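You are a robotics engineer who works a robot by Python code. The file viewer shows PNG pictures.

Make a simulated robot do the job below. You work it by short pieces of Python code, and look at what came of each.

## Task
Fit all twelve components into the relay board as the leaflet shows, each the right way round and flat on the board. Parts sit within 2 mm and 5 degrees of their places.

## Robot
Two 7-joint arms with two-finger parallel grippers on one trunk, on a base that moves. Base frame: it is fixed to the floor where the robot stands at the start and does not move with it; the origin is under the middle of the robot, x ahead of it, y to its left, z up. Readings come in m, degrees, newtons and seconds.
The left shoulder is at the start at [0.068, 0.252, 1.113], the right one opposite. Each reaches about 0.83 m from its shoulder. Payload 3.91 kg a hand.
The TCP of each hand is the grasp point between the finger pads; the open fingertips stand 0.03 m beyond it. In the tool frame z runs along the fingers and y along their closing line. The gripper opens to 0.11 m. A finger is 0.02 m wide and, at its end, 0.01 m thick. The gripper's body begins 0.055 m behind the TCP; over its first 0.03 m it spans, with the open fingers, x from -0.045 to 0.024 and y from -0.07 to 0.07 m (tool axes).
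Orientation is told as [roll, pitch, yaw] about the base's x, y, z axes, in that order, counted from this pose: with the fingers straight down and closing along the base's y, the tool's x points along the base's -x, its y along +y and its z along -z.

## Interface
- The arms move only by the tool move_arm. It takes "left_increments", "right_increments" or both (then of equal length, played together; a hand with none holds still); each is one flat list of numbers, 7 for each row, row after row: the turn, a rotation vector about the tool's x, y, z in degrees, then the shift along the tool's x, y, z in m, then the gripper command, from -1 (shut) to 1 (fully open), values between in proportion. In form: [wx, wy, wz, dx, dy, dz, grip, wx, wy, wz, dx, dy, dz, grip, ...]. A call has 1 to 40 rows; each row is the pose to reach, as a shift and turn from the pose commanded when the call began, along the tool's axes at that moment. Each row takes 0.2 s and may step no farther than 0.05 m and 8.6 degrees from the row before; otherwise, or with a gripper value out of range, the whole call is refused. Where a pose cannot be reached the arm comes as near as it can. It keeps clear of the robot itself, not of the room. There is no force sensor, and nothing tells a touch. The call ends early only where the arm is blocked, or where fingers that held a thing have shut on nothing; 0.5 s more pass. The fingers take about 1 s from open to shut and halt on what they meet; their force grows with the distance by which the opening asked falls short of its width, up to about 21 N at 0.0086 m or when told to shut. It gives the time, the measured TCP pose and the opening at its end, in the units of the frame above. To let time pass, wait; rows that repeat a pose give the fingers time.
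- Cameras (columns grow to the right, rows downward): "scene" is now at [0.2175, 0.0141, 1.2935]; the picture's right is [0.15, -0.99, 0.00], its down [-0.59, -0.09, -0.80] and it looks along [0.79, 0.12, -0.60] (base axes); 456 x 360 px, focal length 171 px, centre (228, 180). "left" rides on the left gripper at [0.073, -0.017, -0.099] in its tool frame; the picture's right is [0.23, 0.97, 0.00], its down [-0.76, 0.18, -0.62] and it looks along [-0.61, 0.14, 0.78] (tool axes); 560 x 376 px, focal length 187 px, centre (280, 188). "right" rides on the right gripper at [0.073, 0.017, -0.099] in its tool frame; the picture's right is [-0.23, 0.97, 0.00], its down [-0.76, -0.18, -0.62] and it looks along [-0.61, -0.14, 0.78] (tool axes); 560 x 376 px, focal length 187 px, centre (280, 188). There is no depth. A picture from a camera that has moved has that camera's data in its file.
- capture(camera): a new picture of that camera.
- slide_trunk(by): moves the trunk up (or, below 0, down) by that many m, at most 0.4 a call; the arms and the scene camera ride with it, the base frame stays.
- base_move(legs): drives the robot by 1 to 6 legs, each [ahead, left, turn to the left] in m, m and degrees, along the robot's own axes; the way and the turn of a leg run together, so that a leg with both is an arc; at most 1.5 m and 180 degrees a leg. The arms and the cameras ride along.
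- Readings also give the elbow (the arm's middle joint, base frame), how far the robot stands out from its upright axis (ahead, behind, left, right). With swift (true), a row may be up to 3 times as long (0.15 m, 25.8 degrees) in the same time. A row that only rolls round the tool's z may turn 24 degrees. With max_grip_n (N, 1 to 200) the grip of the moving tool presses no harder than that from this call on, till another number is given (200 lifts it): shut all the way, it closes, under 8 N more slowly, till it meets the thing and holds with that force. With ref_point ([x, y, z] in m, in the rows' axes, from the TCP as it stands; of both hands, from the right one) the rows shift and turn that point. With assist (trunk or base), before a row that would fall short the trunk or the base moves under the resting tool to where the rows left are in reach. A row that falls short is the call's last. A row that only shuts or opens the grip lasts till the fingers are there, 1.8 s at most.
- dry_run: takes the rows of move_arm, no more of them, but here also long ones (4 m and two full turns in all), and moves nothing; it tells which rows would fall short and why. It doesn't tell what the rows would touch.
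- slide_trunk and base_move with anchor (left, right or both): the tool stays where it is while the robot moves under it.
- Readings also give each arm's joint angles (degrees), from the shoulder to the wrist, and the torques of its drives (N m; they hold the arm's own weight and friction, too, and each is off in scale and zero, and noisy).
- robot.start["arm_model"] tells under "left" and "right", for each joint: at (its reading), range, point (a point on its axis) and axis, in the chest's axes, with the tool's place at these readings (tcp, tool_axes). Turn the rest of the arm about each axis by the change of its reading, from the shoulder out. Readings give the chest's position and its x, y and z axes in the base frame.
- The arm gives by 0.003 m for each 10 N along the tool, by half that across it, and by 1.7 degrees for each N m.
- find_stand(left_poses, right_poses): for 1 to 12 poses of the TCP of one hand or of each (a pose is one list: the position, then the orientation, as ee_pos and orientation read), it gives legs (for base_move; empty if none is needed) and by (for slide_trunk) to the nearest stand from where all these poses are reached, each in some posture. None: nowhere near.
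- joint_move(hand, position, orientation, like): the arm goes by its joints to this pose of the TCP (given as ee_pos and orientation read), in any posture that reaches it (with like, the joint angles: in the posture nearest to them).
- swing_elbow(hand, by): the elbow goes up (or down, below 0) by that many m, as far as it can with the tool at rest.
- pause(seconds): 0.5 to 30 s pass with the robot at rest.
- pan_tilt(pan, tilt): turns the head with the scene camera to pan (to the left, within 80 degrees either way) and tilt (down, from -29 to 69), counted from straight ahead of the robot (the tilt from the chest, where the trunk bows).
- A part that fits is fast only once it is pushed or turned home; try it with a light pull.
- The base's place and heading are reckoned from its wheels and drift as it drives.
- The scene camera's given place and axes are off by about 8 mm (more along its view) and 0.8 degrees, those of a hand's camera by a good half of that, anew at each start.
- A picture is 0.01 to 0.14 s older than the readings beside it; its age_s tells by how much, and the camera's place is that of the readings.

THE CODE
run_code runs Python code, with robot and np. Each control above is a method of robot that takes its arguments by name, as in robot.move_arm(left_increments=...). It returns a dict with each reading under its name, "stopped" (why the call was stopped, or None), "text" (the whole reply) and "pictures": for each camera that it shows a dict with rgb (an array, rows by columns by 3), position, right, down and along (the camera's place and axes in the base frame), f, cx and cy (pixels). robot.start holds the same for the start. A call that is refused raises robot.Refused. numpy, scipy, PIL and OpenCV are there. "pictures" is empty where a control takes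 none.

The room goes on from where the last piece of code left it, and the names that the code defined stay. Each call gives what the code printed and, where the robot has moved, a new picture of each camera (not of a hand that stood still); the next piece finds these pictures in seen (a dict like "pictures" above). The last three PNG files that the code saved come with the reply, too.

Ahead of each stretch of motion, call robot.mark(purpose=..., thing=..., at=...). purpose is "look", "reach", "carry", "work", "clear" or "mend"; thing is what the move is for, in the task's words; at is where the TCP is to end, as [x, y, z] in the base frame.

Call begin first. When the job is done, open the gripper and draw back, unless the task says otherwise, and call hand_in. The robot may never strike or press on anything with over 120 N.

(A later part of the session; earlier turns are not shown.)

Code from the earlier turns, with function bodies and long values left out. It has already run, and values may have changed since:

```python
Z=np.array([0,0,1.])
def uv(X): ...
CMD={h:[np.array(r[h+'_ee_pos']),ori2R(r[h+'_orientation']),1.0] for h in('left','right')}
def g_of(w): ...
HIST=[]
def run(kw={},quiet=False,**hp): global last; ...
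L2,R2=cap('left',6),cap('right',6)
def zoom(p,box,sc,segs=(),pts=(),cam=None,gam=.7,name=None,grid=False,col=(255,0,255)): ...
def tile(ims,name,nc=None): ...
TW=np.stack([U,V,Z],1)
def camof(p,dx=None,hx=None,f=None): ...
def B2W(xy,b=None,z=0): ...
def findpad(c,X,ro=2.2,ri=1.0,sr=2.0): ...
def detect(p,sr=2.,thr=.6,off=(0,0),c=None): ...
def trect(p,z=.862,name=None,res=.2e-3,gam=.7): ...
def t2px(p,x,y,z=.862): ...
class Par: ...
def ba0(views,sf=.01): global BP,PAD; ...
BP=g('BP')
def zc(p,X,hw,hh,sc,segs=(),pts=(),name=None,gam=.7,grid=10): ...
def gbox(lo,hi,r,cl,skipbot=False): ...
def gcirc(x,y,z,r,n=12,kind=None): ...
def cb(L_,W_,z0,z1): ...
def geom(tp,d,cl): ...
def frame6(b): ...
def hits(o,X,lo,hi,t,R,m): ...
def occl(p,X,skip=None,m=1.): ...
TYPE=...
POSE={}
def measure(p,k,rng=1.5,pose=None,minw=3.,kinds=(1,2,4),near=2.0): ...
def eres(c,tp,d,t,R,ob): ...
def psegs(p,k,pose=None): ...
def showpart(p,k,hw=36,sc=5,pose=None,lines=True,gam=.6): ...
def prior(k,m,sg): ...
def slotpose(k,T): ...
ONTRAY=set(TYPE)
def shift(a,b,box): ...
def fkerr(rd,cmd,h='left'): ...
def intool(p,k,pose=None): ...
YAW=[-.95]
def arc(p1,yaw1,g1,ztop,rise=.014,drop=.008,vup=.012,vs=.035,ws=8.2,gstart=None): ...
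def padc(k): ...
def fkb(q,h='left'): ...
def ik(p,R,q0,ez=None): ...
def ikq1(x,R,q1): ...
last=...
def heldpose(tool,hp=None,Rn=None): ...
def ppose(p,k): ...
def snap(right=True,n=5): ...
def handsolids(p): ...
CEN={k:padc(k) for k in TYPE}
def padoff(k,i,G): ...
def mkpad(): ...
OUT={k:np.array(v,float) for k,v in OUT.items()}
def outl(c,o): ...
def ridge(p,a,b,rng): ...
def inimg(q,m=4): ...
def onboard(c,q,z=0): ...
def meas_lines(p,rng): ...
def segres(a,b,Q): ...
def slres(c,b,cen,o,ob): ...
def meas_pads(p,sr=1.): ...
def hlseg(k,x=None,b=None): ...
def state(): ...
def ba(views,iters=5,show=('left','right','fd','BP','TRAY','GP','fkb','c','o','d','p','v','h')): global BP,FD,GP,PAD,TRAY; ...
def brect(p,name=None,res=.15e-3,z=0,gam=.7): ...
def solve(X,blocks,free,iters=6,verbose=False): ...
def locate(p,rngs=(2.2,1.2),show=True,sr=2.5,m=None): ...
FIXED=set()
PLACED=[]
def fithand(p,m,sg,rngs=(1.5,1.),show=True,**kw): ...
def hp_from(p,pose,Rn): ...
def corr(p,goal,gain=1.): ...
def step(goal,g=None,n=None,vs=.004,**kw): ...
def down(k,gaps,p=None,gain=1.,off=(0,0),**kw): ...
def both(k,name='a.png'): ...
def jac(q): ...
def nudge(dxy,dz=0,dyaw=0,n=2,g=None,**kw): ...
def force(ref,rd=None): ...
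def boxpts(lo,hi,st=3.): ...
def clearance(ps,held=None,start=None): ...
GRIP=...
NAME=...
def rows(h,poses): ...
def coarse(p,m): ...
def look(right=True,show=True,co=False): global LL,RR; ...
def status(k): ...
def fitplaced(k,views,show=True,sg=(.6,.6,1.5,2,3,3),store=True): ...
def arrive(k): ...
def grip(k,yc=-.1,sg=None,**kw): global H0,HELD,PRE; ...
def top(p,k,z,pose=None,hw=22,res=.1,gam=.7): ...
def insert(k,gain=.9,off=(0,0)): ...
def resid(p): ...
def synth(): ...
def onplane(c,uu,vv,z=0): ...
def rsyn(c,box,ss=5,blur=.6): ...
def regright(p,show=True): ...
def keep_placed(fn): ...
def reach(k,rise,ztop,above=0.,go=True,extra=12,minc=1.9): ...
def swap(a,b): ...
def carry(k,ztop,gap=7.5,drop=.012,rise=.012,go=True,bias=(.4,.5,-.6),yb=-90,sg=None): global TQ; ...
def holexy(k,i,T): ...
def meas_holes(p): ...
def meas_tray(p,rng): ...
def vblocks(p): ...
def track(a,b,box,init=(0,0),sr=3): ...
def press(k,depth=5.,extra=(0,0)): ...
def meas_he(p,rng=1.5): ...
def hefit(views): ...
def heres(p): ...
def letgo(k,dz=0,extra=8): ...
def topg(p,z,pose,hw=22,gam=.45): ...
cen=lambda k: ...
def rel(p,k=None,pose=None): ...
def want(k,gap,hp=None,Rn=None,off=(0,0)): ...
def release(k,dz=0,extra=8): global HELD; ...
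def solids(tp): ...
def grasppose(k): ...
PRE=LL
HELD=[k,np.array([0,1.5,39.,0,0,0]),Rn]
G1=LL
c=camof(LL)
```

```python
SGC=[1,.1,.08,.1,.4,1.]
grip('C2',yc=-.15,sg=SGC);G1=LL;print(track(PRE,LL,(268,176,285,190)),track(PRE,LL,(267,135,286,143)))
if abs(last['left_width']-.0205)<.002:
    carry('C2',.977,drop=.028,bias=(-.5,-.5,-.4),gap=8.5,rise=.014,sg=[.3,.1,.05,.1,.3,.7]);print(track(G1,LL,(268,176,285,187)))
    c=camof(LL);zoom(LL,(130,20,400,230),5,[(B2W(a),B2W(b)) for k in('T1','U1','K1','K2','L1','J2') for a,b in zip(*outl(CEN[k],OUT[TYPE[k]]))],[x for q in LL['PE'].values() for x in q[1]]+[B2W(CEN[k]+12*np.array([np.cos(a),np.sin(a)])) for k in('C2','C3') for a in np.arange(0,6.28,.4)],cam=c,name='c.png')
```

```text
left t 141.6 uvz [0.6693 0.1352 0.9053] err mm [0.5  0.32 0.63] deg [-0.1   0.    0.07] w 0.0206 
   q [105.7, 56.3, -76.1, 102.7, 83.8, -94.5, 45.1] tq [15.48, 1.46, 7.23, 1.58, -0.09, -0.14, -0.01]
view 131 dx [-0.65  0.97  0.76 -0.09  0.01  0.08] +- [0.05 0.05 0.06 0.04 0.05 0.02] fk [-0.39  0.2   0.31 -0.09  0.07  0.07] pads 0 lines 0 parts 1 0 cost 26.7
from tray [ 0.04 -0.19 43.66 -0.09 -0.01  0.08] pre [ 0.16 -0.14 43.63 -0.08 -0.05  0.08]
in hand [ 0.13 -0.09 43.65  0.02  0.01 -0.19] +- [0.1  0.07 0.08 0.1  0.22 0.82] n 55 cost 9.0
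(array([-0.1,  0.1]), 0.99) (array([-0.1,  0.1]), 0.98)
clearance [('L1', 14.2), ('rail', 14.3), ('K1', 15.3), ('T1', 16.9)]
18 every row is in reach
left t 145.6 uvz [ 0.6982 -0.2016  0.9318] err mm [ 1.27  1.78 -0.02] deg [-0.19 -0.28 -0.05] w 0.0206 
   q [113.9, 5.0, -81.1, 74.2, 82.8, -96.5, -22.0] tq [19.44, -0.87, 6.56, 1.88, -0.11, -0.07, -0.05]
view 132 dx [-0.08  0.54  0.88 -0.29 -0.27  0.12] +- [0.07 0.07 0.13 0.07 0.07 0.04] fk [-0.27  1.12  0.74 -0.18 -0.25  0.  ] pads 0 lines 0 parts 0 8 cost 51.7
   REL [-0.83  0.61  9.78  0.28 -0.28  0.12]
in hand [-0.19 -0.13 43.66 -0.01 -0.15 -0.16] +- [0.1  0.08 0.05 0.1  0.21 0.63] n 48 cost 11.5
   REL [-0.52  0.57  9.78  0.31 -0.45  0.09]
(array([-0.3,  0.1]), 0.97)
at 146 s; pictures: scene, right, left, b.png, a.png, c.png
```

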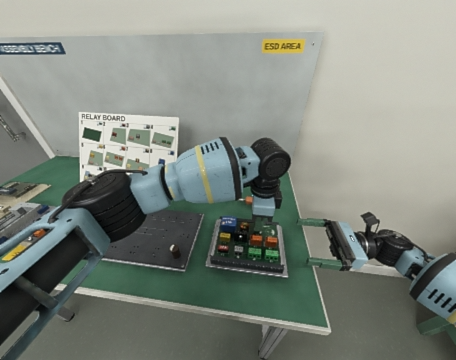

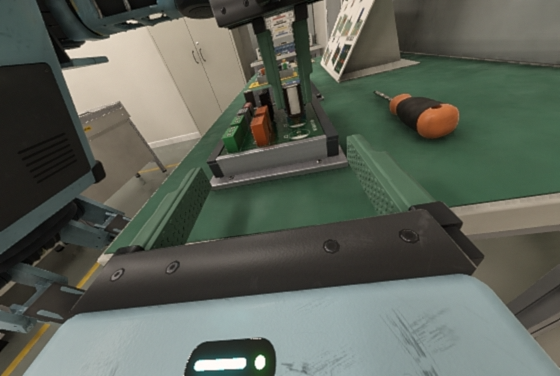

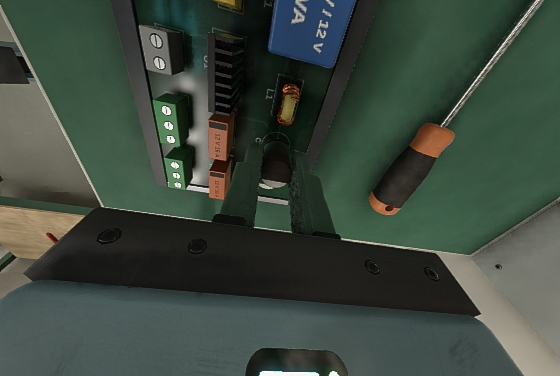

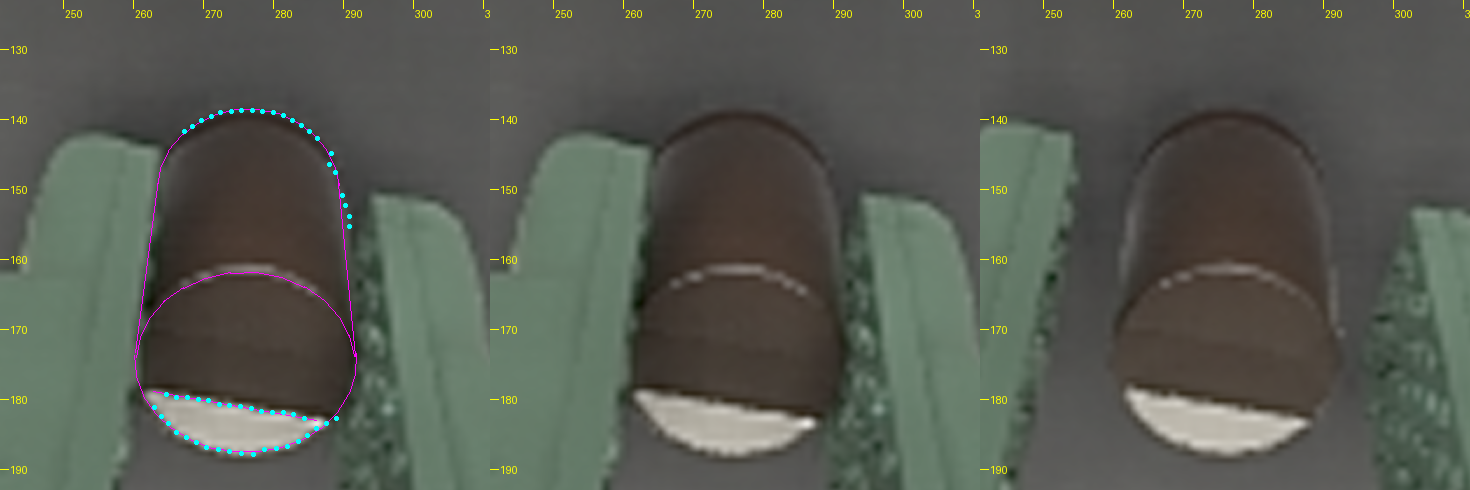

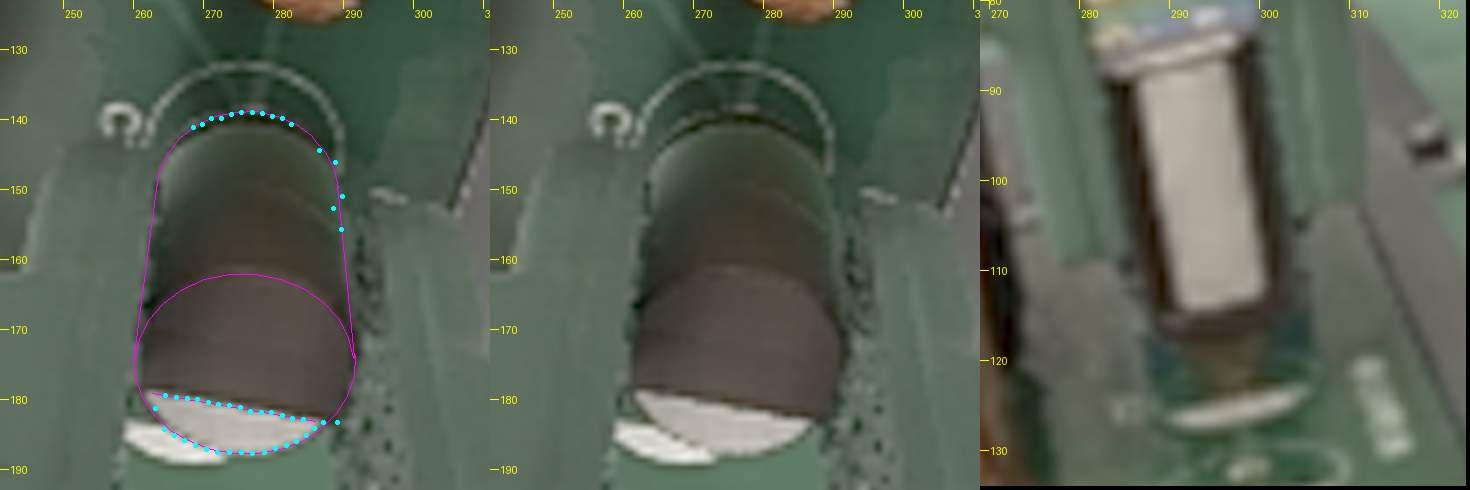

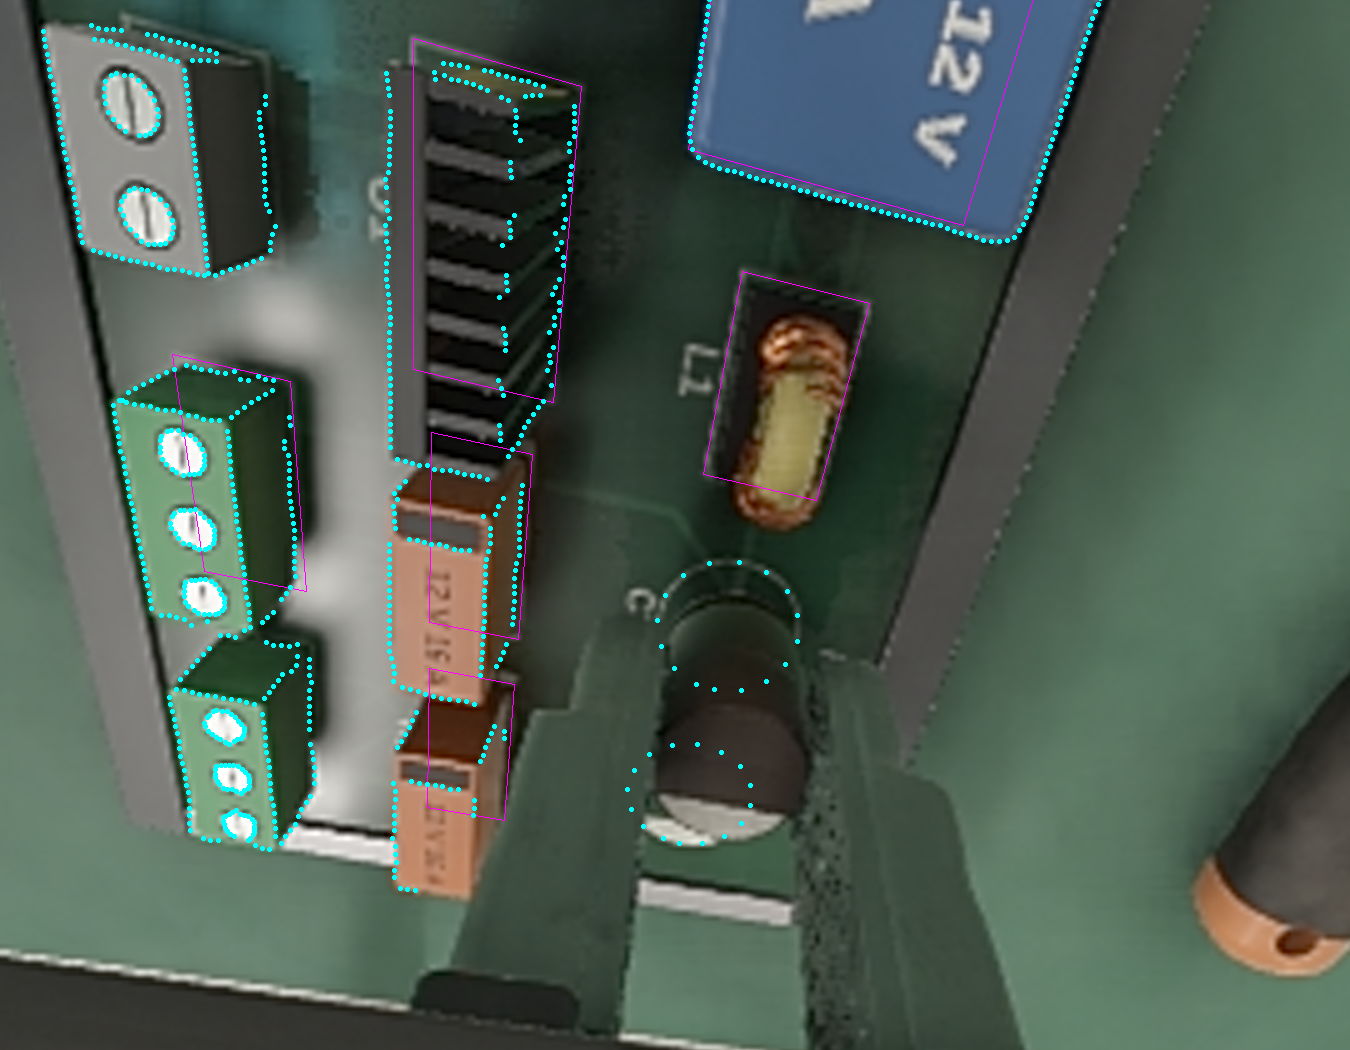

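```python
LL['held'][1]=np.array([.02,-.15,43.65,0,-.05,0.])
if insert('C2',gain=.8): press('C2',5.5)
```

```text
left t 146.7 uvz [ 0.6968 -0.2025  0.9251] err mm [0.26 1.77 0.18] deg [-0.08 -0.22 -0.04] w 0.0206 
   q [113.3, 4.6, -81.5, 73.7, 82.5, -96.4, -22.1] tq [19.27, -1.72, 6.45, 2.95, 0.23, -0.18, -0.03]
view 134 dx [-0.24  0.74  0.27 -0.2  -0.11  0.1 ] +- [0.06 0.06 0.12 0.06 0.07 0.03] fk [-0.79  1.32  0.45 -0.06 -0.14 -0.04] pads 0 lines 0 parts 0 8 cost 54.0
   REL [-0.33 -0.26  2.27 -0.1   0.03  0.  ]
   force [ 2.2  0.3 -0.3]
left t 147.5 uvz [ 0.6975 -0.2029  0.9228] err mm [0.74 1.71 5.38] deg [-0.08 -0.22 -0.04] w 0.0206 
   q [113.0, 4.4, -81.5, 73.2, 82.2, -96.2, -22.4] tq [14.75, -2.25, 3.93, 1.97, 0.07, 0.3, -0.03]
view 136 dx [-0.19  1.15  5.74 -0.23 -0.15  0.05] +- [0.05 0.06 0.11 0.06 0.07 0.03] fk [-0.15  1.04  5.21 -0.1  -0.16 -0.02] pads 0 lines 0 parts 0 8 cost 54.0
   REL [-0.38  0.07  0.24 -0.07 -0.01 -0.04]
   force [0.4 2.4 9.6]
at 148 s; pictures: scene, right, left, a.png
```

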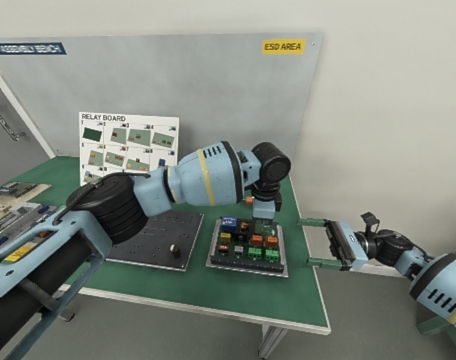

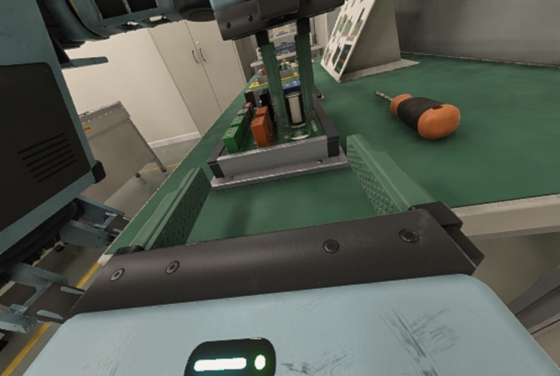

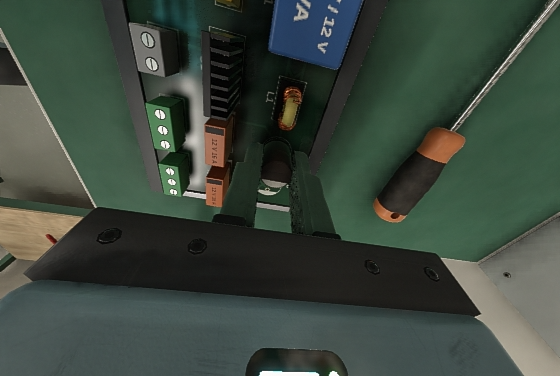

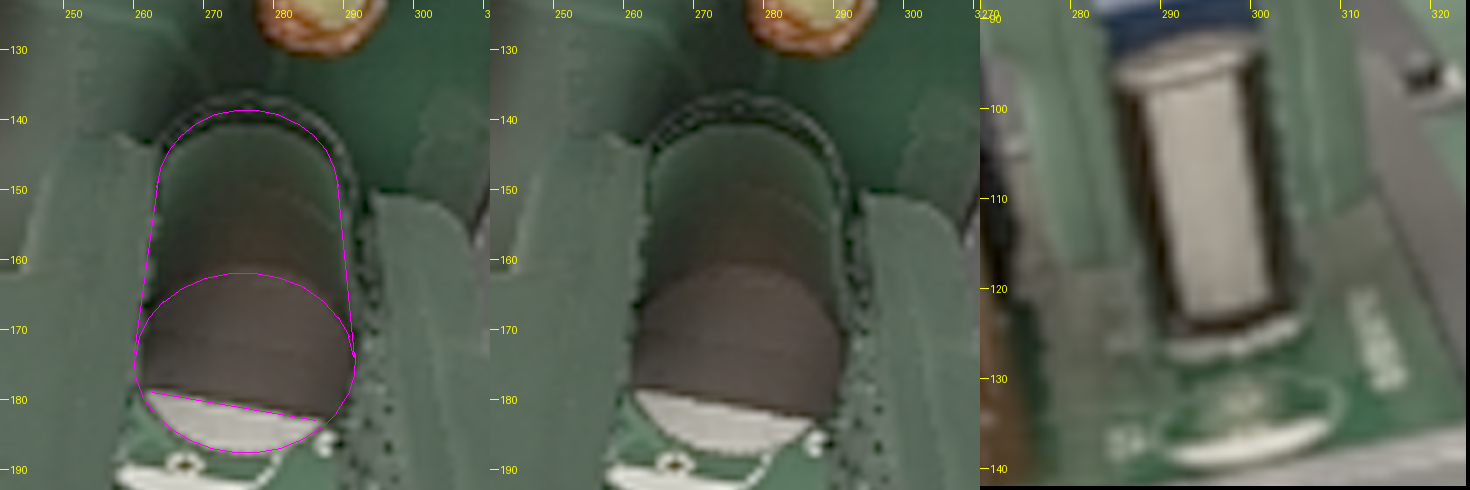

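```python
p0,Rc,_=CMD['left']
run(left=[(p0+Z*z*1e-3,Rc,-1.) for z in(-2.5,-4.5,-4.5,0,4.5,7)]);status('C2')
```

```text
left t 148.9 uvz [ 0.6977 -0.2035  0.9228] err mm [ 0.9   1.15 -1.62] deg [-0.08 -0.12 -0.04] w 0.0206 
   q [113.0, 4.4, -81.3, 73.4, 82.2, -96.4, -22.3] tq [20.16, -2.36, 7.81, 2.53, 0.14, 0.19, -0.04]
view 138 dx [-0.22  0.92 -1.4  -0.15 -0.07 -0.03] +- [0.06 0.08 0.12 0.06 0.07 0.04] fk [-0.75  0.29 -1.78 -0.1  -0.06 -0.07] pads 0 lines 0 parts 0 8 cost 49.4
   REL [-0.21 -0.02  0.1  -0.15  0.07 -0.13]
   force [ 0.9  2.  -2.6]
at 149 s; pictures: scene, right, a.png
```

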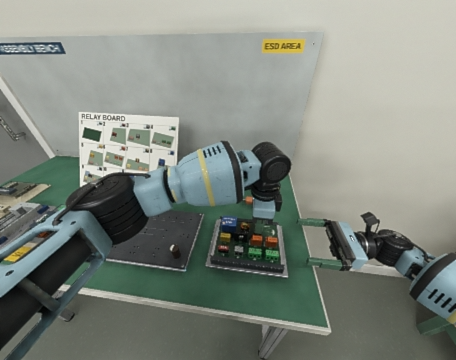

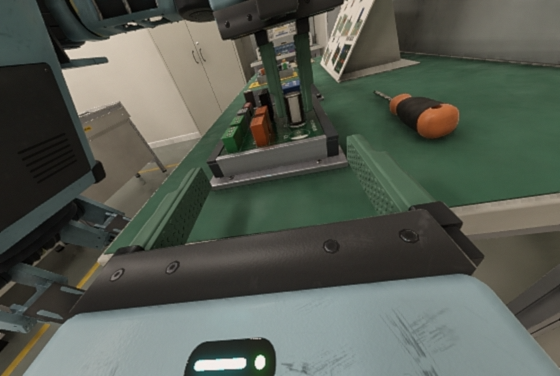

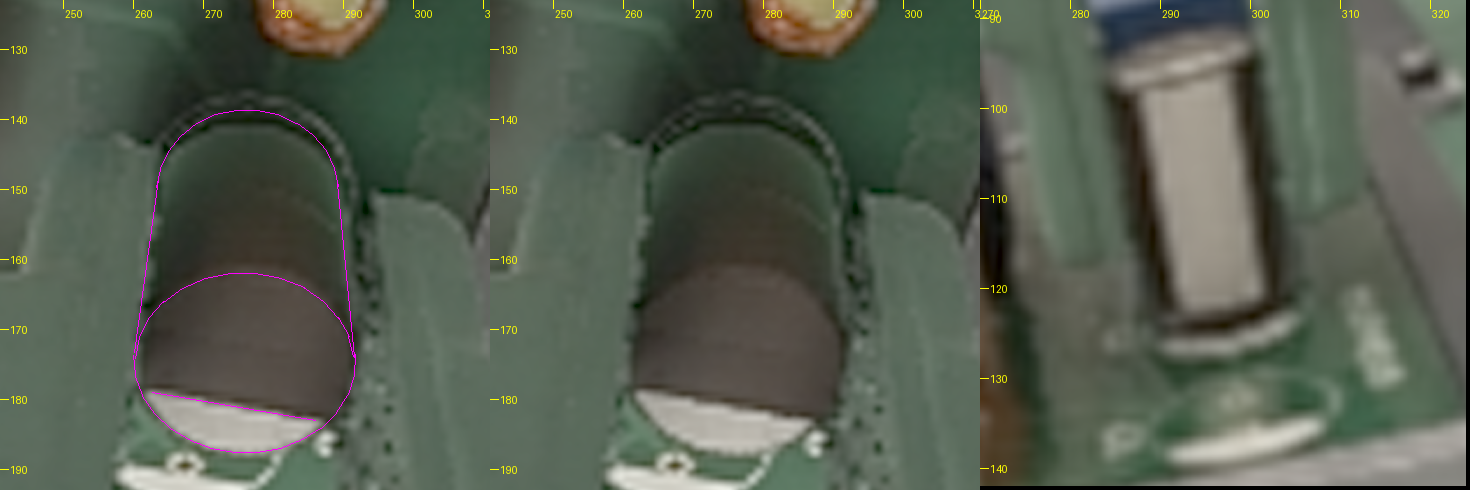

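```python
nudge([-.3,0],1.2,0,n=1);status('C2')
```

```text
left t 149.2 uvz [ 0.6977 -0.2035  0.9229] err mm [ 0.9   0.85 -2.72] deg [-0.08 -0.12 -0.04] w 0.0206 
   q [113.0, 4.4, -81.3, 73.4, 82.2, -96.5, -22.3] tq [21.68, -2.31, 8.61, 2.35, 0.15, 0.14, -0.05]
view 140 dx [-0.21  0.63 -2.61 -0.14 -0.05 -0.02] +- [0.06 0.08 0.12 0.06 0.07 0.04] fk [-0.78  0.08 -2.9  -0.05 -0.04 -0.07] pads 0 lines 0 parts 0 8 cost 51.5
   REL [-0.23 -0.02  0.09 -0.17  0.09 -0.12]
   force [ 0.8  1.6 -5.5]
at 149 s; pictures: scene, right, a.png
```

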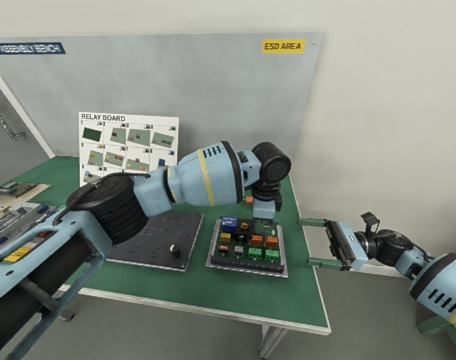

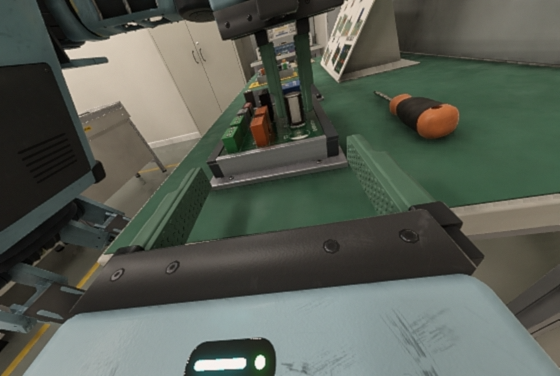

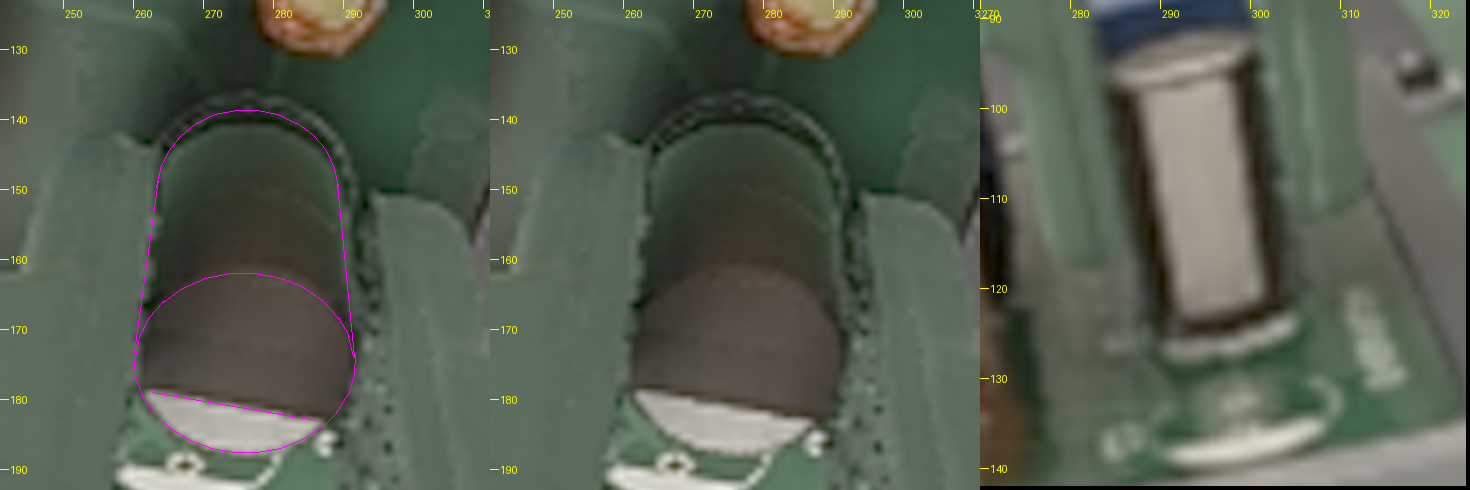

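```python
letgo('C2',-2.4,extra=8)
YC=dict(U1=2.05);WID=dict(C1=12,K1=13,K2=13,L1=11,T1=35,U1=16.5,C2=21)
def regoto(k,rise,ztop,extra=9):
    t,R=frame6(POSE[k]);hz=GRIP[k][1]+1.5;y=BP[3]-90;t=t-R[:,1]*YC.get(k,-.15)*1e-3+Z*(hz+30)*1e-3
    ps=arc(t-TW@np.array([-.3,0,0])*1e-3,y,g_of((WID[k]+extra)*1e-3),ztop,rise=rise,drop=(max(solids(TYPE[k])[-1][1][2],25)-hz+3)*1e-3,vup=.014)
    ok=clearance(ps)>1.9;d=robot.dry_run(left_increments=rows('left',ps));print(len(ps),d['text'])
    if ok and 'every row is' in d['text']:
        robot.mark(purpose='reach',thing=NAME[k],at=[float(x) for x in t]);run(left=ps);YAW[0]=y;look(co=True)
        print('part in tool',(intool(LL,k)[0]*1e3).round(2));tile([showpart(LL,k,44,7,gam=.6),showpart(LL,k,44,7,gam=.6,lines=False)],'c.png');return True
regoto('C1',.028,.958)
```

```text
left t 150.1 uvz [ 0.6972 -0.2038  0.9237] err mm [0.41 0.56 0.48] deg [-0.18 -0.22 -0.04] w 0.0286 
   q [112.9, 4.5, -81.3, 73.5, 82.1, -96.4, -22.3] tq [19.83, -1.21, 6.62, 1.89, -0.07, -0.2, -0.05]
view 142 dx [-0.22  0.56  0.17 -0.24 -0.12  0.01] +- [0.05 0.06 0.11 0.06 0.07 0.03] fk [-0.97  0.02 -0.39 -0.13 -0.12 -0.06] pads 0 lines 0 parts 0 8 cost 53.5
C2 placed [-0.14  0.12 -0.   -0.   -0.01 -0.11] +- [0.08 0.08 0.02 0.05 0.05 0.86]
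clearance [('T1', 1.8), ('C2', 3.5), ('C1', 4.0), ('U1', 7.6)]
9 every row is in reach
at 150 s; pictures: scene, right, left, b.png
```

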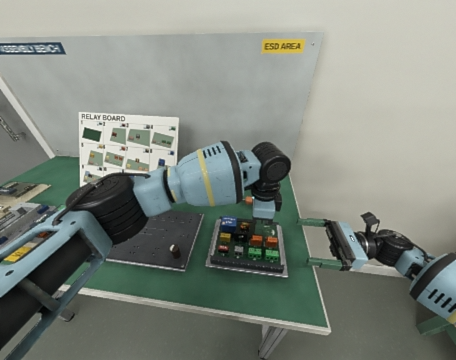

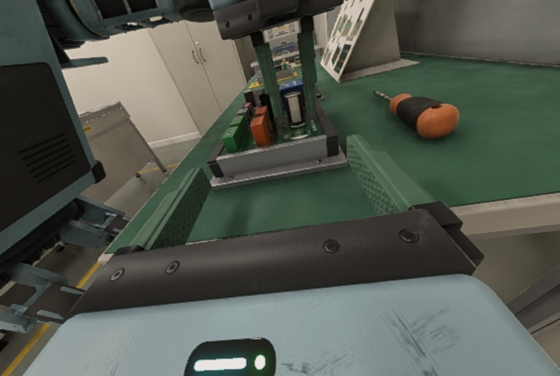

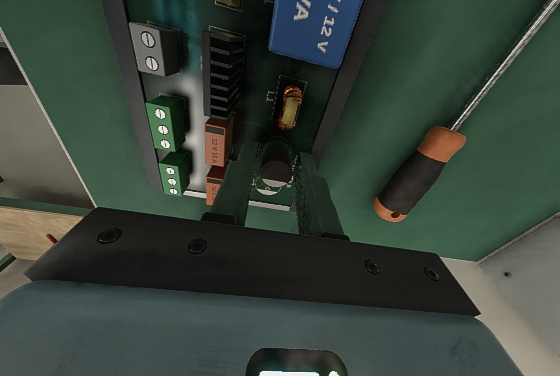

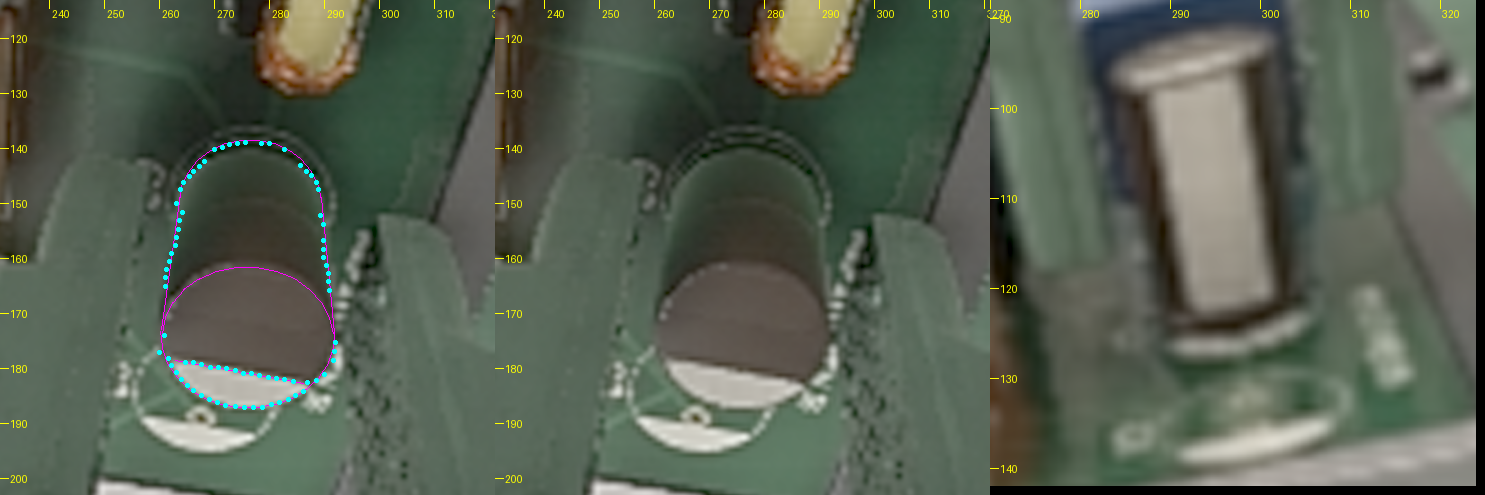

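```python
import inspect
print(GRIP);print(WID);print(YC);print(CEN);print({k:v.round(2) for k,v in POSE.items()});print(NAME);print(PLACED,ONTRAY,FIXED)
for k in TYPE: print(k,solids(TYPE[k]))
print(uv(CMD['left'][0]),CMD['left'][2],YAW)
from PIL import Image
for c in ['scene','left','right']:
    r=robot.capture(camera=c);im=Image.fromarray(r['pictures'][c]['rgb']);im.resize((im.width*2,im.height*2),Image.LANCZOS).save(c+'.png')
```

```text
{'J1': (90, 6, 14, 0), 'J2': (-90, 6, 14, 0), 'J3': (0, 6, 14, 0), 'C1': (90, 6, 12, 0), 'K1': (90, 8, 13, 0), 'K2': (-180, 8, 13, 0), 'L1': (0, 8, 14, 0), 'T1': (0, 12, 35, 0), 'U1': (90, 9, 16.5, -2.1), 'C2': (0, 13, 21, 0), 'C3': (90, 14, 21, 0)}
{'C1': 12, 'K1': 13, 'K2': 13, 'L1': 11, 'T1': 35, 'U1': 16.5, 'C2': 21}
{'U1': 2.05}
{'T1': array([-55.8062,  40.7882]), 'C1': array([-60.9067,  -1.2498]), 'U1': array([-18.904 ,  -1.2215]), 'J3': array([ 63.2211, -36.1787]), 'J2': array([ 21.0845, -36.1714]), 'C2': array([29.141 , 40.8034]), 'F1': array([-60.7838, -36.1413]), 'K2': array([63.2076, -1.2033]), 'J1': array([-20.8102, -36.1731]), 'L1': array([-8.9066, 40.7924]), 'K1': array([23.1081, -1.217 ]), 'C3': array([65.1553, 40.7721])}
{'T1': array([ 697.91, -118.8 ,  879.28,   -0.8 ]), 'C1': array([ 655.65, -112.88,  879.27,   -1.02]), 'U1': array([ 658.22, -155.17,  879.27,   -1.03]), 'J3': array([ 618.6 , -237.  ,  879.27,   -1.42]), 'J2': array([ 619.17, -194.31,  879.27,   -0.94]), 'C2': array([ 696.44, -203.65,  879.27,   -1.07]), 'F1': array([ 620.78, -112.88,  879.27,   -1.26]), 'K2': array([ 653.31, -237.03,  879.27,   -2.37]), 'J1': array([ 620.05, -152.74,  879.27,   -1.13]), 'L1': array([ 697.03, -166.05,  879.27,   -0.96]), 'K1': array([ 654.31, -196.91,  879.27,   -0.77]), 'C3': array([604.69,  12.51, 862.15, 178.83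])}
{'F1': 'fuse', 'J1': 'grey terminal block', 'J2': 'green terminal block', 'J3': 'green terminal block', 'C1': 'yellow capacitor', 'K1': 'relay', 'K2': 'relay', 'L1': 'choke', 'T1': 'transformer', 'U1': 'heat sink', 'C2': 'round capacitor', 'C3': 'round capacitor'}
['F1', 'J1', 'J2', 'J3', 'C1', 'K1', 'K2', 'L1', 'T1', 'U1', 'C2'] {'C3'} {'J3', 'J2', 'K2', 'J1', 'T1', 'C1', 'C2', 'U1', 'K1'}
T1 [([np.float64(-20.792377010884657), np.float64(-17.41365099855574), 0], [np.float64(20.792377010884657), np.float64(17.41365099855574), np.float64(31.649082056945993)])]
C1 [([np.float64(-12.934544911278872), np.float64(-6.062189777068037), 0], [np.float64(12.934544911278872), np.float64(6.062189777068037), np.float64(19.5807393544068)])]
U1 [([-5.2, -10.5, 9], [5.2, -5.9, 28]), ([np.float64(-17.26391190284954), np.float64(-5.896060954859413), 0], [np.float64(17.26391190284954), np.float64(5.896060954859413), np.float64(37.59816882402263)])]
J3 [([np.float64(-15.316675405281096), np.float64(-6.996577201749421), 0], [np.float64(15.316675405281096), np.float64(6.996577201749421), np.float64(18.91652407563091)])]
J2 [([np.float64(-15.316675405281096), np.float64(-6.996577201749421), 0], [np.float64(15.316675405281096), np.float64(6.996577201749421), np.float64(18.91652407563091)])]
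C2 [([np.float64(-10.418025979992809), np.float64(-5.209012989996404), 0], [np.float64(10.418025979992809), np.float64(5.209012989996404), np.float64(35.211807184880804)]), ([np.float64(-5.209012989996404), np.float64(-10.418025979992809), 0], [np.float64(5.209012989996404), np.float64(10.418025979992809), np.float64(35.211807184880804)]), ([np.float64(-8.855322082993887), np.float64(-8.855322082993887), 0], [np.float64(8.855322082993887), np.float64(8.855322082993887), np.float64(35.211807184880804)])]
F1 [([np.float64(-13.682572399141177), np.float64(-5.683423985995782), 0], [np.float64(13.682572399141177), np.float64(5.683423985995782), np.float64(11.908744793972057)]), ([np.float64(-12.807059490697716), np.float64(-4.383750601755724), np.float64(11.908744793972057)], [np.float64(12.807059490697716), np.float64(4.383750601755724), np.float64(17.74335149886949)])]
K2 [([np.float64(-14.489374050734089), np.float64(-6.544108222483279), 0], [np.float64(14.489374050734089), np.float64(6.544108222483279), np.float64(24.94765676923313)])]
J1 [([np.float64(-10.18952283791013), np.float64(-6.9876155615587265), 0], [np.float64(10.18952283791013), np.float64(6.9876155615587265), np.float64(19.01829786142124)])]
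L1 [([np.float64(-12.585373762215976), np.float64(-7.805098645502072), 0], [np.float64(12.585373762215976), np.float64(7.805098645502072), np.float64(3.4393119996880657)]), ([-12.5, -6.0, np.float64(8.439311999688066)], [12.5, 6.0, 24]), ([-7.0, -5.5, np.float64(4.439311999688066)], [7.0, 5.5, 28])]
K1 [([np.float64(-14.489374050734089), np.float64(-6.544108222483279), 0], [np.float64(14.489374050734089), np.float64(6.544108222483279), np.float64(24.94765676923313)])]
C3 [([np.float64(-10.418025979992809), np.float64(-5.209012989996404), 0], [np.float64(10.418025979992809), np.float64(5.209012989996404), np.float64(35.211807184880804)]), ([np.float64(-5.209012989996404), np.float64(-10.418025979992809), 0], [np.float64(5.209012989996404), np.float64(10.418025979992809), np.float64(35.211807184880804)]), ([np.float64(-8.855322082993887), np.float64(-8.855322082993887), 0], [np.float64(8.855322082993887), np.float64(8.855322082993887), np.float64(35.211807184880804)])]
[ 0.6968 -0.2043  0.9232] -0.48 [np.float64(-90.96203670477992)]
at 150 s; pictures: scene.png, left.png, right.png
```

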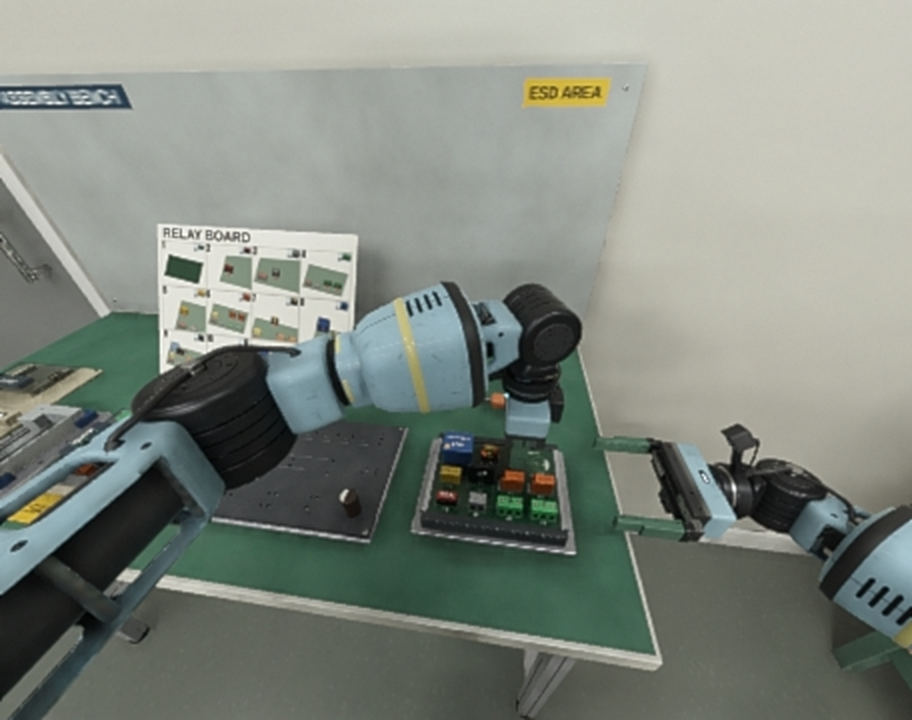

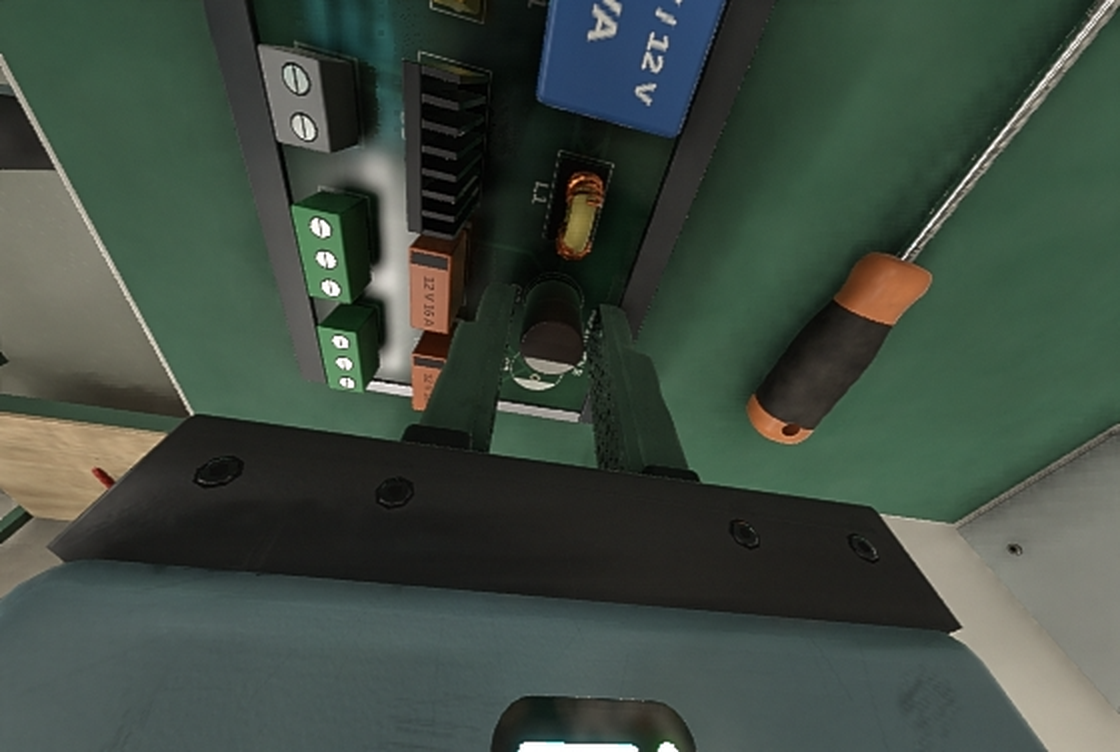

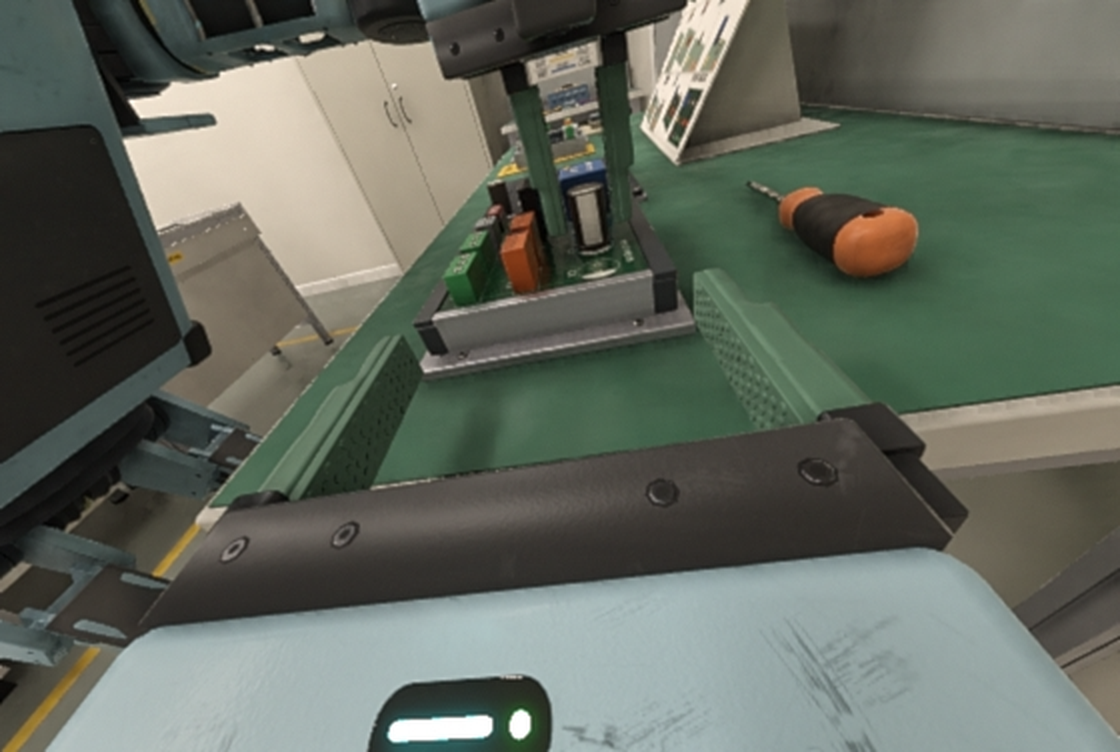

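```python
print(len(HIST))
ref=None
for i,(c,r) in enumerate(HIST):
    p=uv(c['left'][0])*1e3;m=uv(np.array(r['left_ee_pos']))*1e3
    if p[1]<-90:
        if ref is None: ref=np.array(r['left_joint torques'])
        f=force(ref,r).round(1)
    else: ref=None;f=''
    print(i,r['time'],p.round(1),'meas z',m[2].round(1),'g',round(float(c['left'][2]),2),'w',r['left_width'],f)
```

```text
82
0 6.4 [ 836.5  244.3 1057.2] meas z 1060.3 g 1.0 w 0.1099 
1 8.4 [665.  69. 975.] meas z 974.3 g -0.27 w 0.0395 
2 9.8 [668.   72.5 917. ] meas z 917.2 g -0.49 w 0.0278 
3 11.1 [667.1  74.3 895.9] meas z 898.2 g -1.0 w 0.0109 
4 12.8 [ 645.   70. 1040.] meas z 1039.1 g -1.0 w 0.0108 
5 20.6 [ 621.6 -112.4  928.7] meas z 928.3 g -1.0 w 0.0108 [-0. -0. -0.]
6 21.3 [ 623.1 -111.   922.3] meas z 922.0 g -1.0 w 0.0108 [-0.9  0.3  1.3]
7 22.1 [ 622.3 -111.3  917.4] meas z 918.9 g -1.0 w 0.0108 [-0.8  1.1  5.2]
8 22.8 [ 621.7 -112.6  917.4] meas z 916.9 g -1.0 w 0.0108 [-0.2  0.4  1.4]
9 23.6 [ 621.9 -112.4  910.4] meas z 914.0 g -1.0 w 0.0108 [-1.1  1.3  9.4]
10 24.3 [ 621.9 -112.4  916.5] meas z 916.7 g -1.0 w 0.0108 [-1.2  0.2 -0.3]
11 25.8 [ 621.9 -112.3  917.5] meas z 917.5 g -1.0 w 0.0108 [-0.6  0.2  1.4]
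12 26.8 [ 621.9 -112.5  904. ] meas z 913.8 g -1.0 w 0.0108 [-2.8  2.9 21.7]
13 27.8 [ 621.9 -112.5  915.6] meas z 914.5 g -1.0 w 0.0108 [0.2 0.5 0.8]
14 28.3 [ 621.9 -112.5  916.7] meas z 915.4 g -1.0 w 0.0108 [ 0.3 -0.1 -0.1]
15 28.8 [ 622.  -112.4  913.8] meas z 915.3 g -1.0 w 0.0108 [-1.1  1.1  4.3]
16 29.4 [ 622.  -112.4  913.8] meas z 912.8 g -0.66 w 0.0188 [-0.5  0.1  1.5]
17 34.8 [607.9 198.2 897.1] meas z 897.5 g -0.53 w 0.0252 
18 35.5 [608.5 199.2 897.1] meas z 898.4 g -1.0 w 0.0131 
19 41.0 [ 621.2 -152.   922.2] meas z 922.6 g -1.0 w 0.0131 [-0. -0. -0.]
20 42.2 [ 621.3 -154.   917.4] meas z 917.7 g -1.0 w 0.0131 [0.6 2.4 1. ]
21 43.0 [ 621.6 -153.3  906.4] meas z 914.1 g -1.0 w 0.0131 [-1.   3.1 19.4]
22 43.9 [ 621.6 -153.3  916.4] meas z 915.8 g -1.0 w 0.0131 [ 0.8  0.5 -0.5]
23 44.3 [ 621.6 -153.2  914. ] meas z 914.3 g -1.0 w 0.0131 [0.1 0.1 2.9]
24 44.9 [ 621.6 -153.2  914. ] meas z 914.0 g -0.62 w 0.0211 [0.6 0.1 0.5]
25 48.3 [669.7 197.6 897.4] meas z 897.5 g -0.53 w 0.0238 
26 49.2 [670.2 196.2 897.3] meas z 897.7 g -1.0 w 0.0129 
27 53.1 [ 620.9 -194.2  922.5] meas z 920.5 g -1.0 w 0.0129 [-0. -0. -0.]
28 54.2 [ 620.1 -193.8  918.8] meas z 918.3 g -1.0 w 0.0129 [ 0.2  0.3 -0.2]
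29 55.0 [ 620.1 -193.5  910.1] meas z 916.1 g -1.0 w 0.0129 [-0.1  1.4 10.2]
30 55.9 [ 620.1 -193.5  914.3] meas z 913.5 g -0.62 w 0.0211 [ 0.7 -0.2 -0.2]
31 59.1 [728.6  10.6 897.5] meas z 897.2 g -0.53 w 0.0268 
32 59.7 [728.6  10.4 897.5] meas z 897.2 g -1.0 w 0.0131 
33 63.1 [ 619.6 -236.7  922. ] meas z 921.3 g -1.0 w 0.0131 [-0. -0. -0.]
34 64.3 [ 619.  -236.8  917. ] meas z 916.7 g -1.0 w 0.0131 [-0.1  0.3  0.6]
35 65.2 [ 619.3 -237.   908.6] meas z 914.7 g -1.0 w 0.0131 [-2.1  2.1 13.4]
36 65.8 [ 619.8 -237.1  905.1] meas z 914.7 g -1.0 w 0.0131 [-1.9  2.9 17.8]
37 66.6 [ 619.8 -237.1  913.7] meas z 914.8 g -0.62 w 0.021 [-0.   0.2  0.6]
38 72.1 [730.7 134.3 898.2] meas z 897.2 g -0.56 w 0.024 
39 72.8 [731.9 134.2 898.2] meas z 898.1 g -1.0 w 0.0113 
40 75.8 [ 655.6 -113.4  923.2] meas z 923.6 g -1.0 w 0.0113 [-0. -0. -0.]
41 77.1 [ 656.  -112.4  917.9] meas z 917.6 g -1.0 w 0.0113 [ 0.7 -1.7  0.2]
42 78.1 [ 656.2 -112.5  910.3] meas z 915.4 g -1.0 w 0.0113 [-0.6  1.4  9.8]
43 79.0 [ 656.2 -112.5  914.6] meas z 915.0 g -0.65 w 0.019 [ 0.7 -0.1 -0.3]
44 81.0 [666.9  11.6 900.2] meas z 898.9 g -0.55 w 0.025 
45 81.8 [667.3  11.6 900.2] meas z 900.1 g -1.0 w 0.0119 
46 87.5 [ 654.2 -198.2  925.4] meas z 924.9 g -1.0 w 0.0119 [-0. -0. -0.]
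47 88.6 [ 654.7 -197.1  920.4] meas z 919.2 g -1.0 w 0.0119 [ 0.1  0.  -0.3]
48 89.4 [ 654.8 -197.3  912.7] meas z 918.2 g -1.0 w 0.0119 [-0.3  1.2 10.4]
49 90.3 [ 654.8 -197.3  917. ] meas z 917.5 g -0.64 w 0.0198 [ 0.2  0.  -0.1]
50 93.8 [605.6  74.4 900.3] meas z 901.8 g -0.55 w 0.026 
51 94.3 [605.6  74.2 900.3] meas z 900.5 g -1.0 w 0.0119 
52 98.0 [ 653.8 -237.3  925.6] meas z 926.1 g -1.0 w 0.0118 [-0. -0. -0.]
53 99.2 [ 654.2 -235.5  920.3] meas z 920.5 g -1.0 w 0.0118 [-0.3 -2.9 -0.2]
54 100.0 [ 654.2 -235.9  912.5] meas z 919.2 g -1.0 w 0.0118 [ 0.2 -1.8 12.1]
55 101.0 [ 654.2 -235.9  916.8] meas z 915.3 g -0.64 w 0.0199 [-0.1 -0.3 -1.9]
56 104.6 [607.  136.4 900.3] meas z 901.1 g -0.53 w 0.026 
57 105.6 [606.9 135.6 900.3] meas z 899.8 g -1.0 w 0.0089 
58 109.0 [ 697.3 -165.5  925.4] meas z 925.2 g -1.0 w 0.0089 [-0. -0. -0.]
59 110.2 [ 697.9 -165.6  921.3] meas z 919.8 g -1.0 w 0.0089 [ 0.3 -0.1 -1.6]
60 110.9 [ 697.7 -165.1  914.5] meas z 917.8 g -1.0 w 0.0089 [-0.2  0.6  4.8]
61 111.8 [ 697.7 -165.1  918.8] meas z 918.6 g -0.64 w 0.0199 [ 0.6 -0.2 -1.7]
62 115.5 [731.7 195.9 904.3] meas z 904.6 g -0.15 w 0.0451 
63 116.0 [731.7 196.  904.3] meas z 904.3 g -1.0 w 0.0344 
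64 119.7 [ 698.3 -117.8  930.3] meas z 930.2 g -1.0 w 0.0344 [-0. -0. -0.]
65 120.8 [ 698.1 -117.8  924.7] meas z 923.4 g -1.0 w 0.0344 [-0.3  0.5  0.8]
66 121.5 [ 698.5 -117.5  916.3] meas z 921.9 g -1.0 w 0.0344 [-1.4  1.5 10.8]
67 122.4 [ 698.5 -117.5  921.1] meas z 920.8 g -0.24 w 0.0417 [-0.3  0.5  2.2]
68 128.2 [729.   72.2 901. ] meas z 901.2 g -0.48 w 0.0296 
69 128.8 [729.   72.2 901. ] meas z 900.6 g -1.0 w 0.0158 
70 134.7 [ 656.2 -155.1  927.7] meas z 927.0 g -1.0 w 0.0157 [-0. -0. -0.]
71 135.9 [ 656.9 -155.   921.8] meas z 921.3 g -1.0 w 0.0157 [ 0.8 -0.3 -2.2]
72 136.6 [ 657.  -154.9  913.3] meas z 919.4 g -1.0 w 0.0157 [-2.4  1.2  9.6]
73 137.5 [ 657.  -154.9  917.9] meas z 917.1 g -0.56 w 0.0245 [ 0.6 -0.1 -1. ]
74 141.1 [668.8 135.  904.7] meas z 905.3 g -0.4 w 0.0335 
75 141.6 [668.8 134.9 904.7] meas z 905.3 g -1.0 w 0.0206 
76 145.6 [ 696.9 -203.4  931.8] meas z 931.8 g -1.0 w 0.0206 [-0. -0. -0.]
77 146.7 [ 696.5 -204.3  924.9] meas z 925.1 g -1.0 w 0.0206 [ 2.2  0.3 -0.3]
78 147.5 [ 696.8 -204.6  917.4] meas z 922.8 g -1.0 w 0.0206 [0.4 2.4 9.6]
79 148.9 [ 696.8 -204.6  924.4] meas z 922.8 g -1.0 w 0.0206 [ 0.9  2.  -2.6]
80 149.2 [ 696.8 -204.3  925.6] meas z 922.9 g -1.0 w 0.0206 [ 0.8  1.6 -5.5]
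81 150.1 [ 696.8 -204.3  923.2] meas z 923.7 g -0.48 w 0.0286 [ 0.5 -0.4 -0.7]
at 150 s; pictures: none, as the robot has not moved
```

```python
print(L2.keys())
im=Image.fromarray(np.clip(L2['img'],0,255).astype(np.uint8));im.resize((im.width*3,im.height*3),Image.LANCZOS).save('a.png')
```

```text
dict_keys(['position', 'right', 'down', 'along', 'f', 'cx', 'cy', 'age_s', 'rgb', 'img', 'cam', 'tag', 'read', 'id', 'cmd'])
at 150 s; pictures: a.png
```

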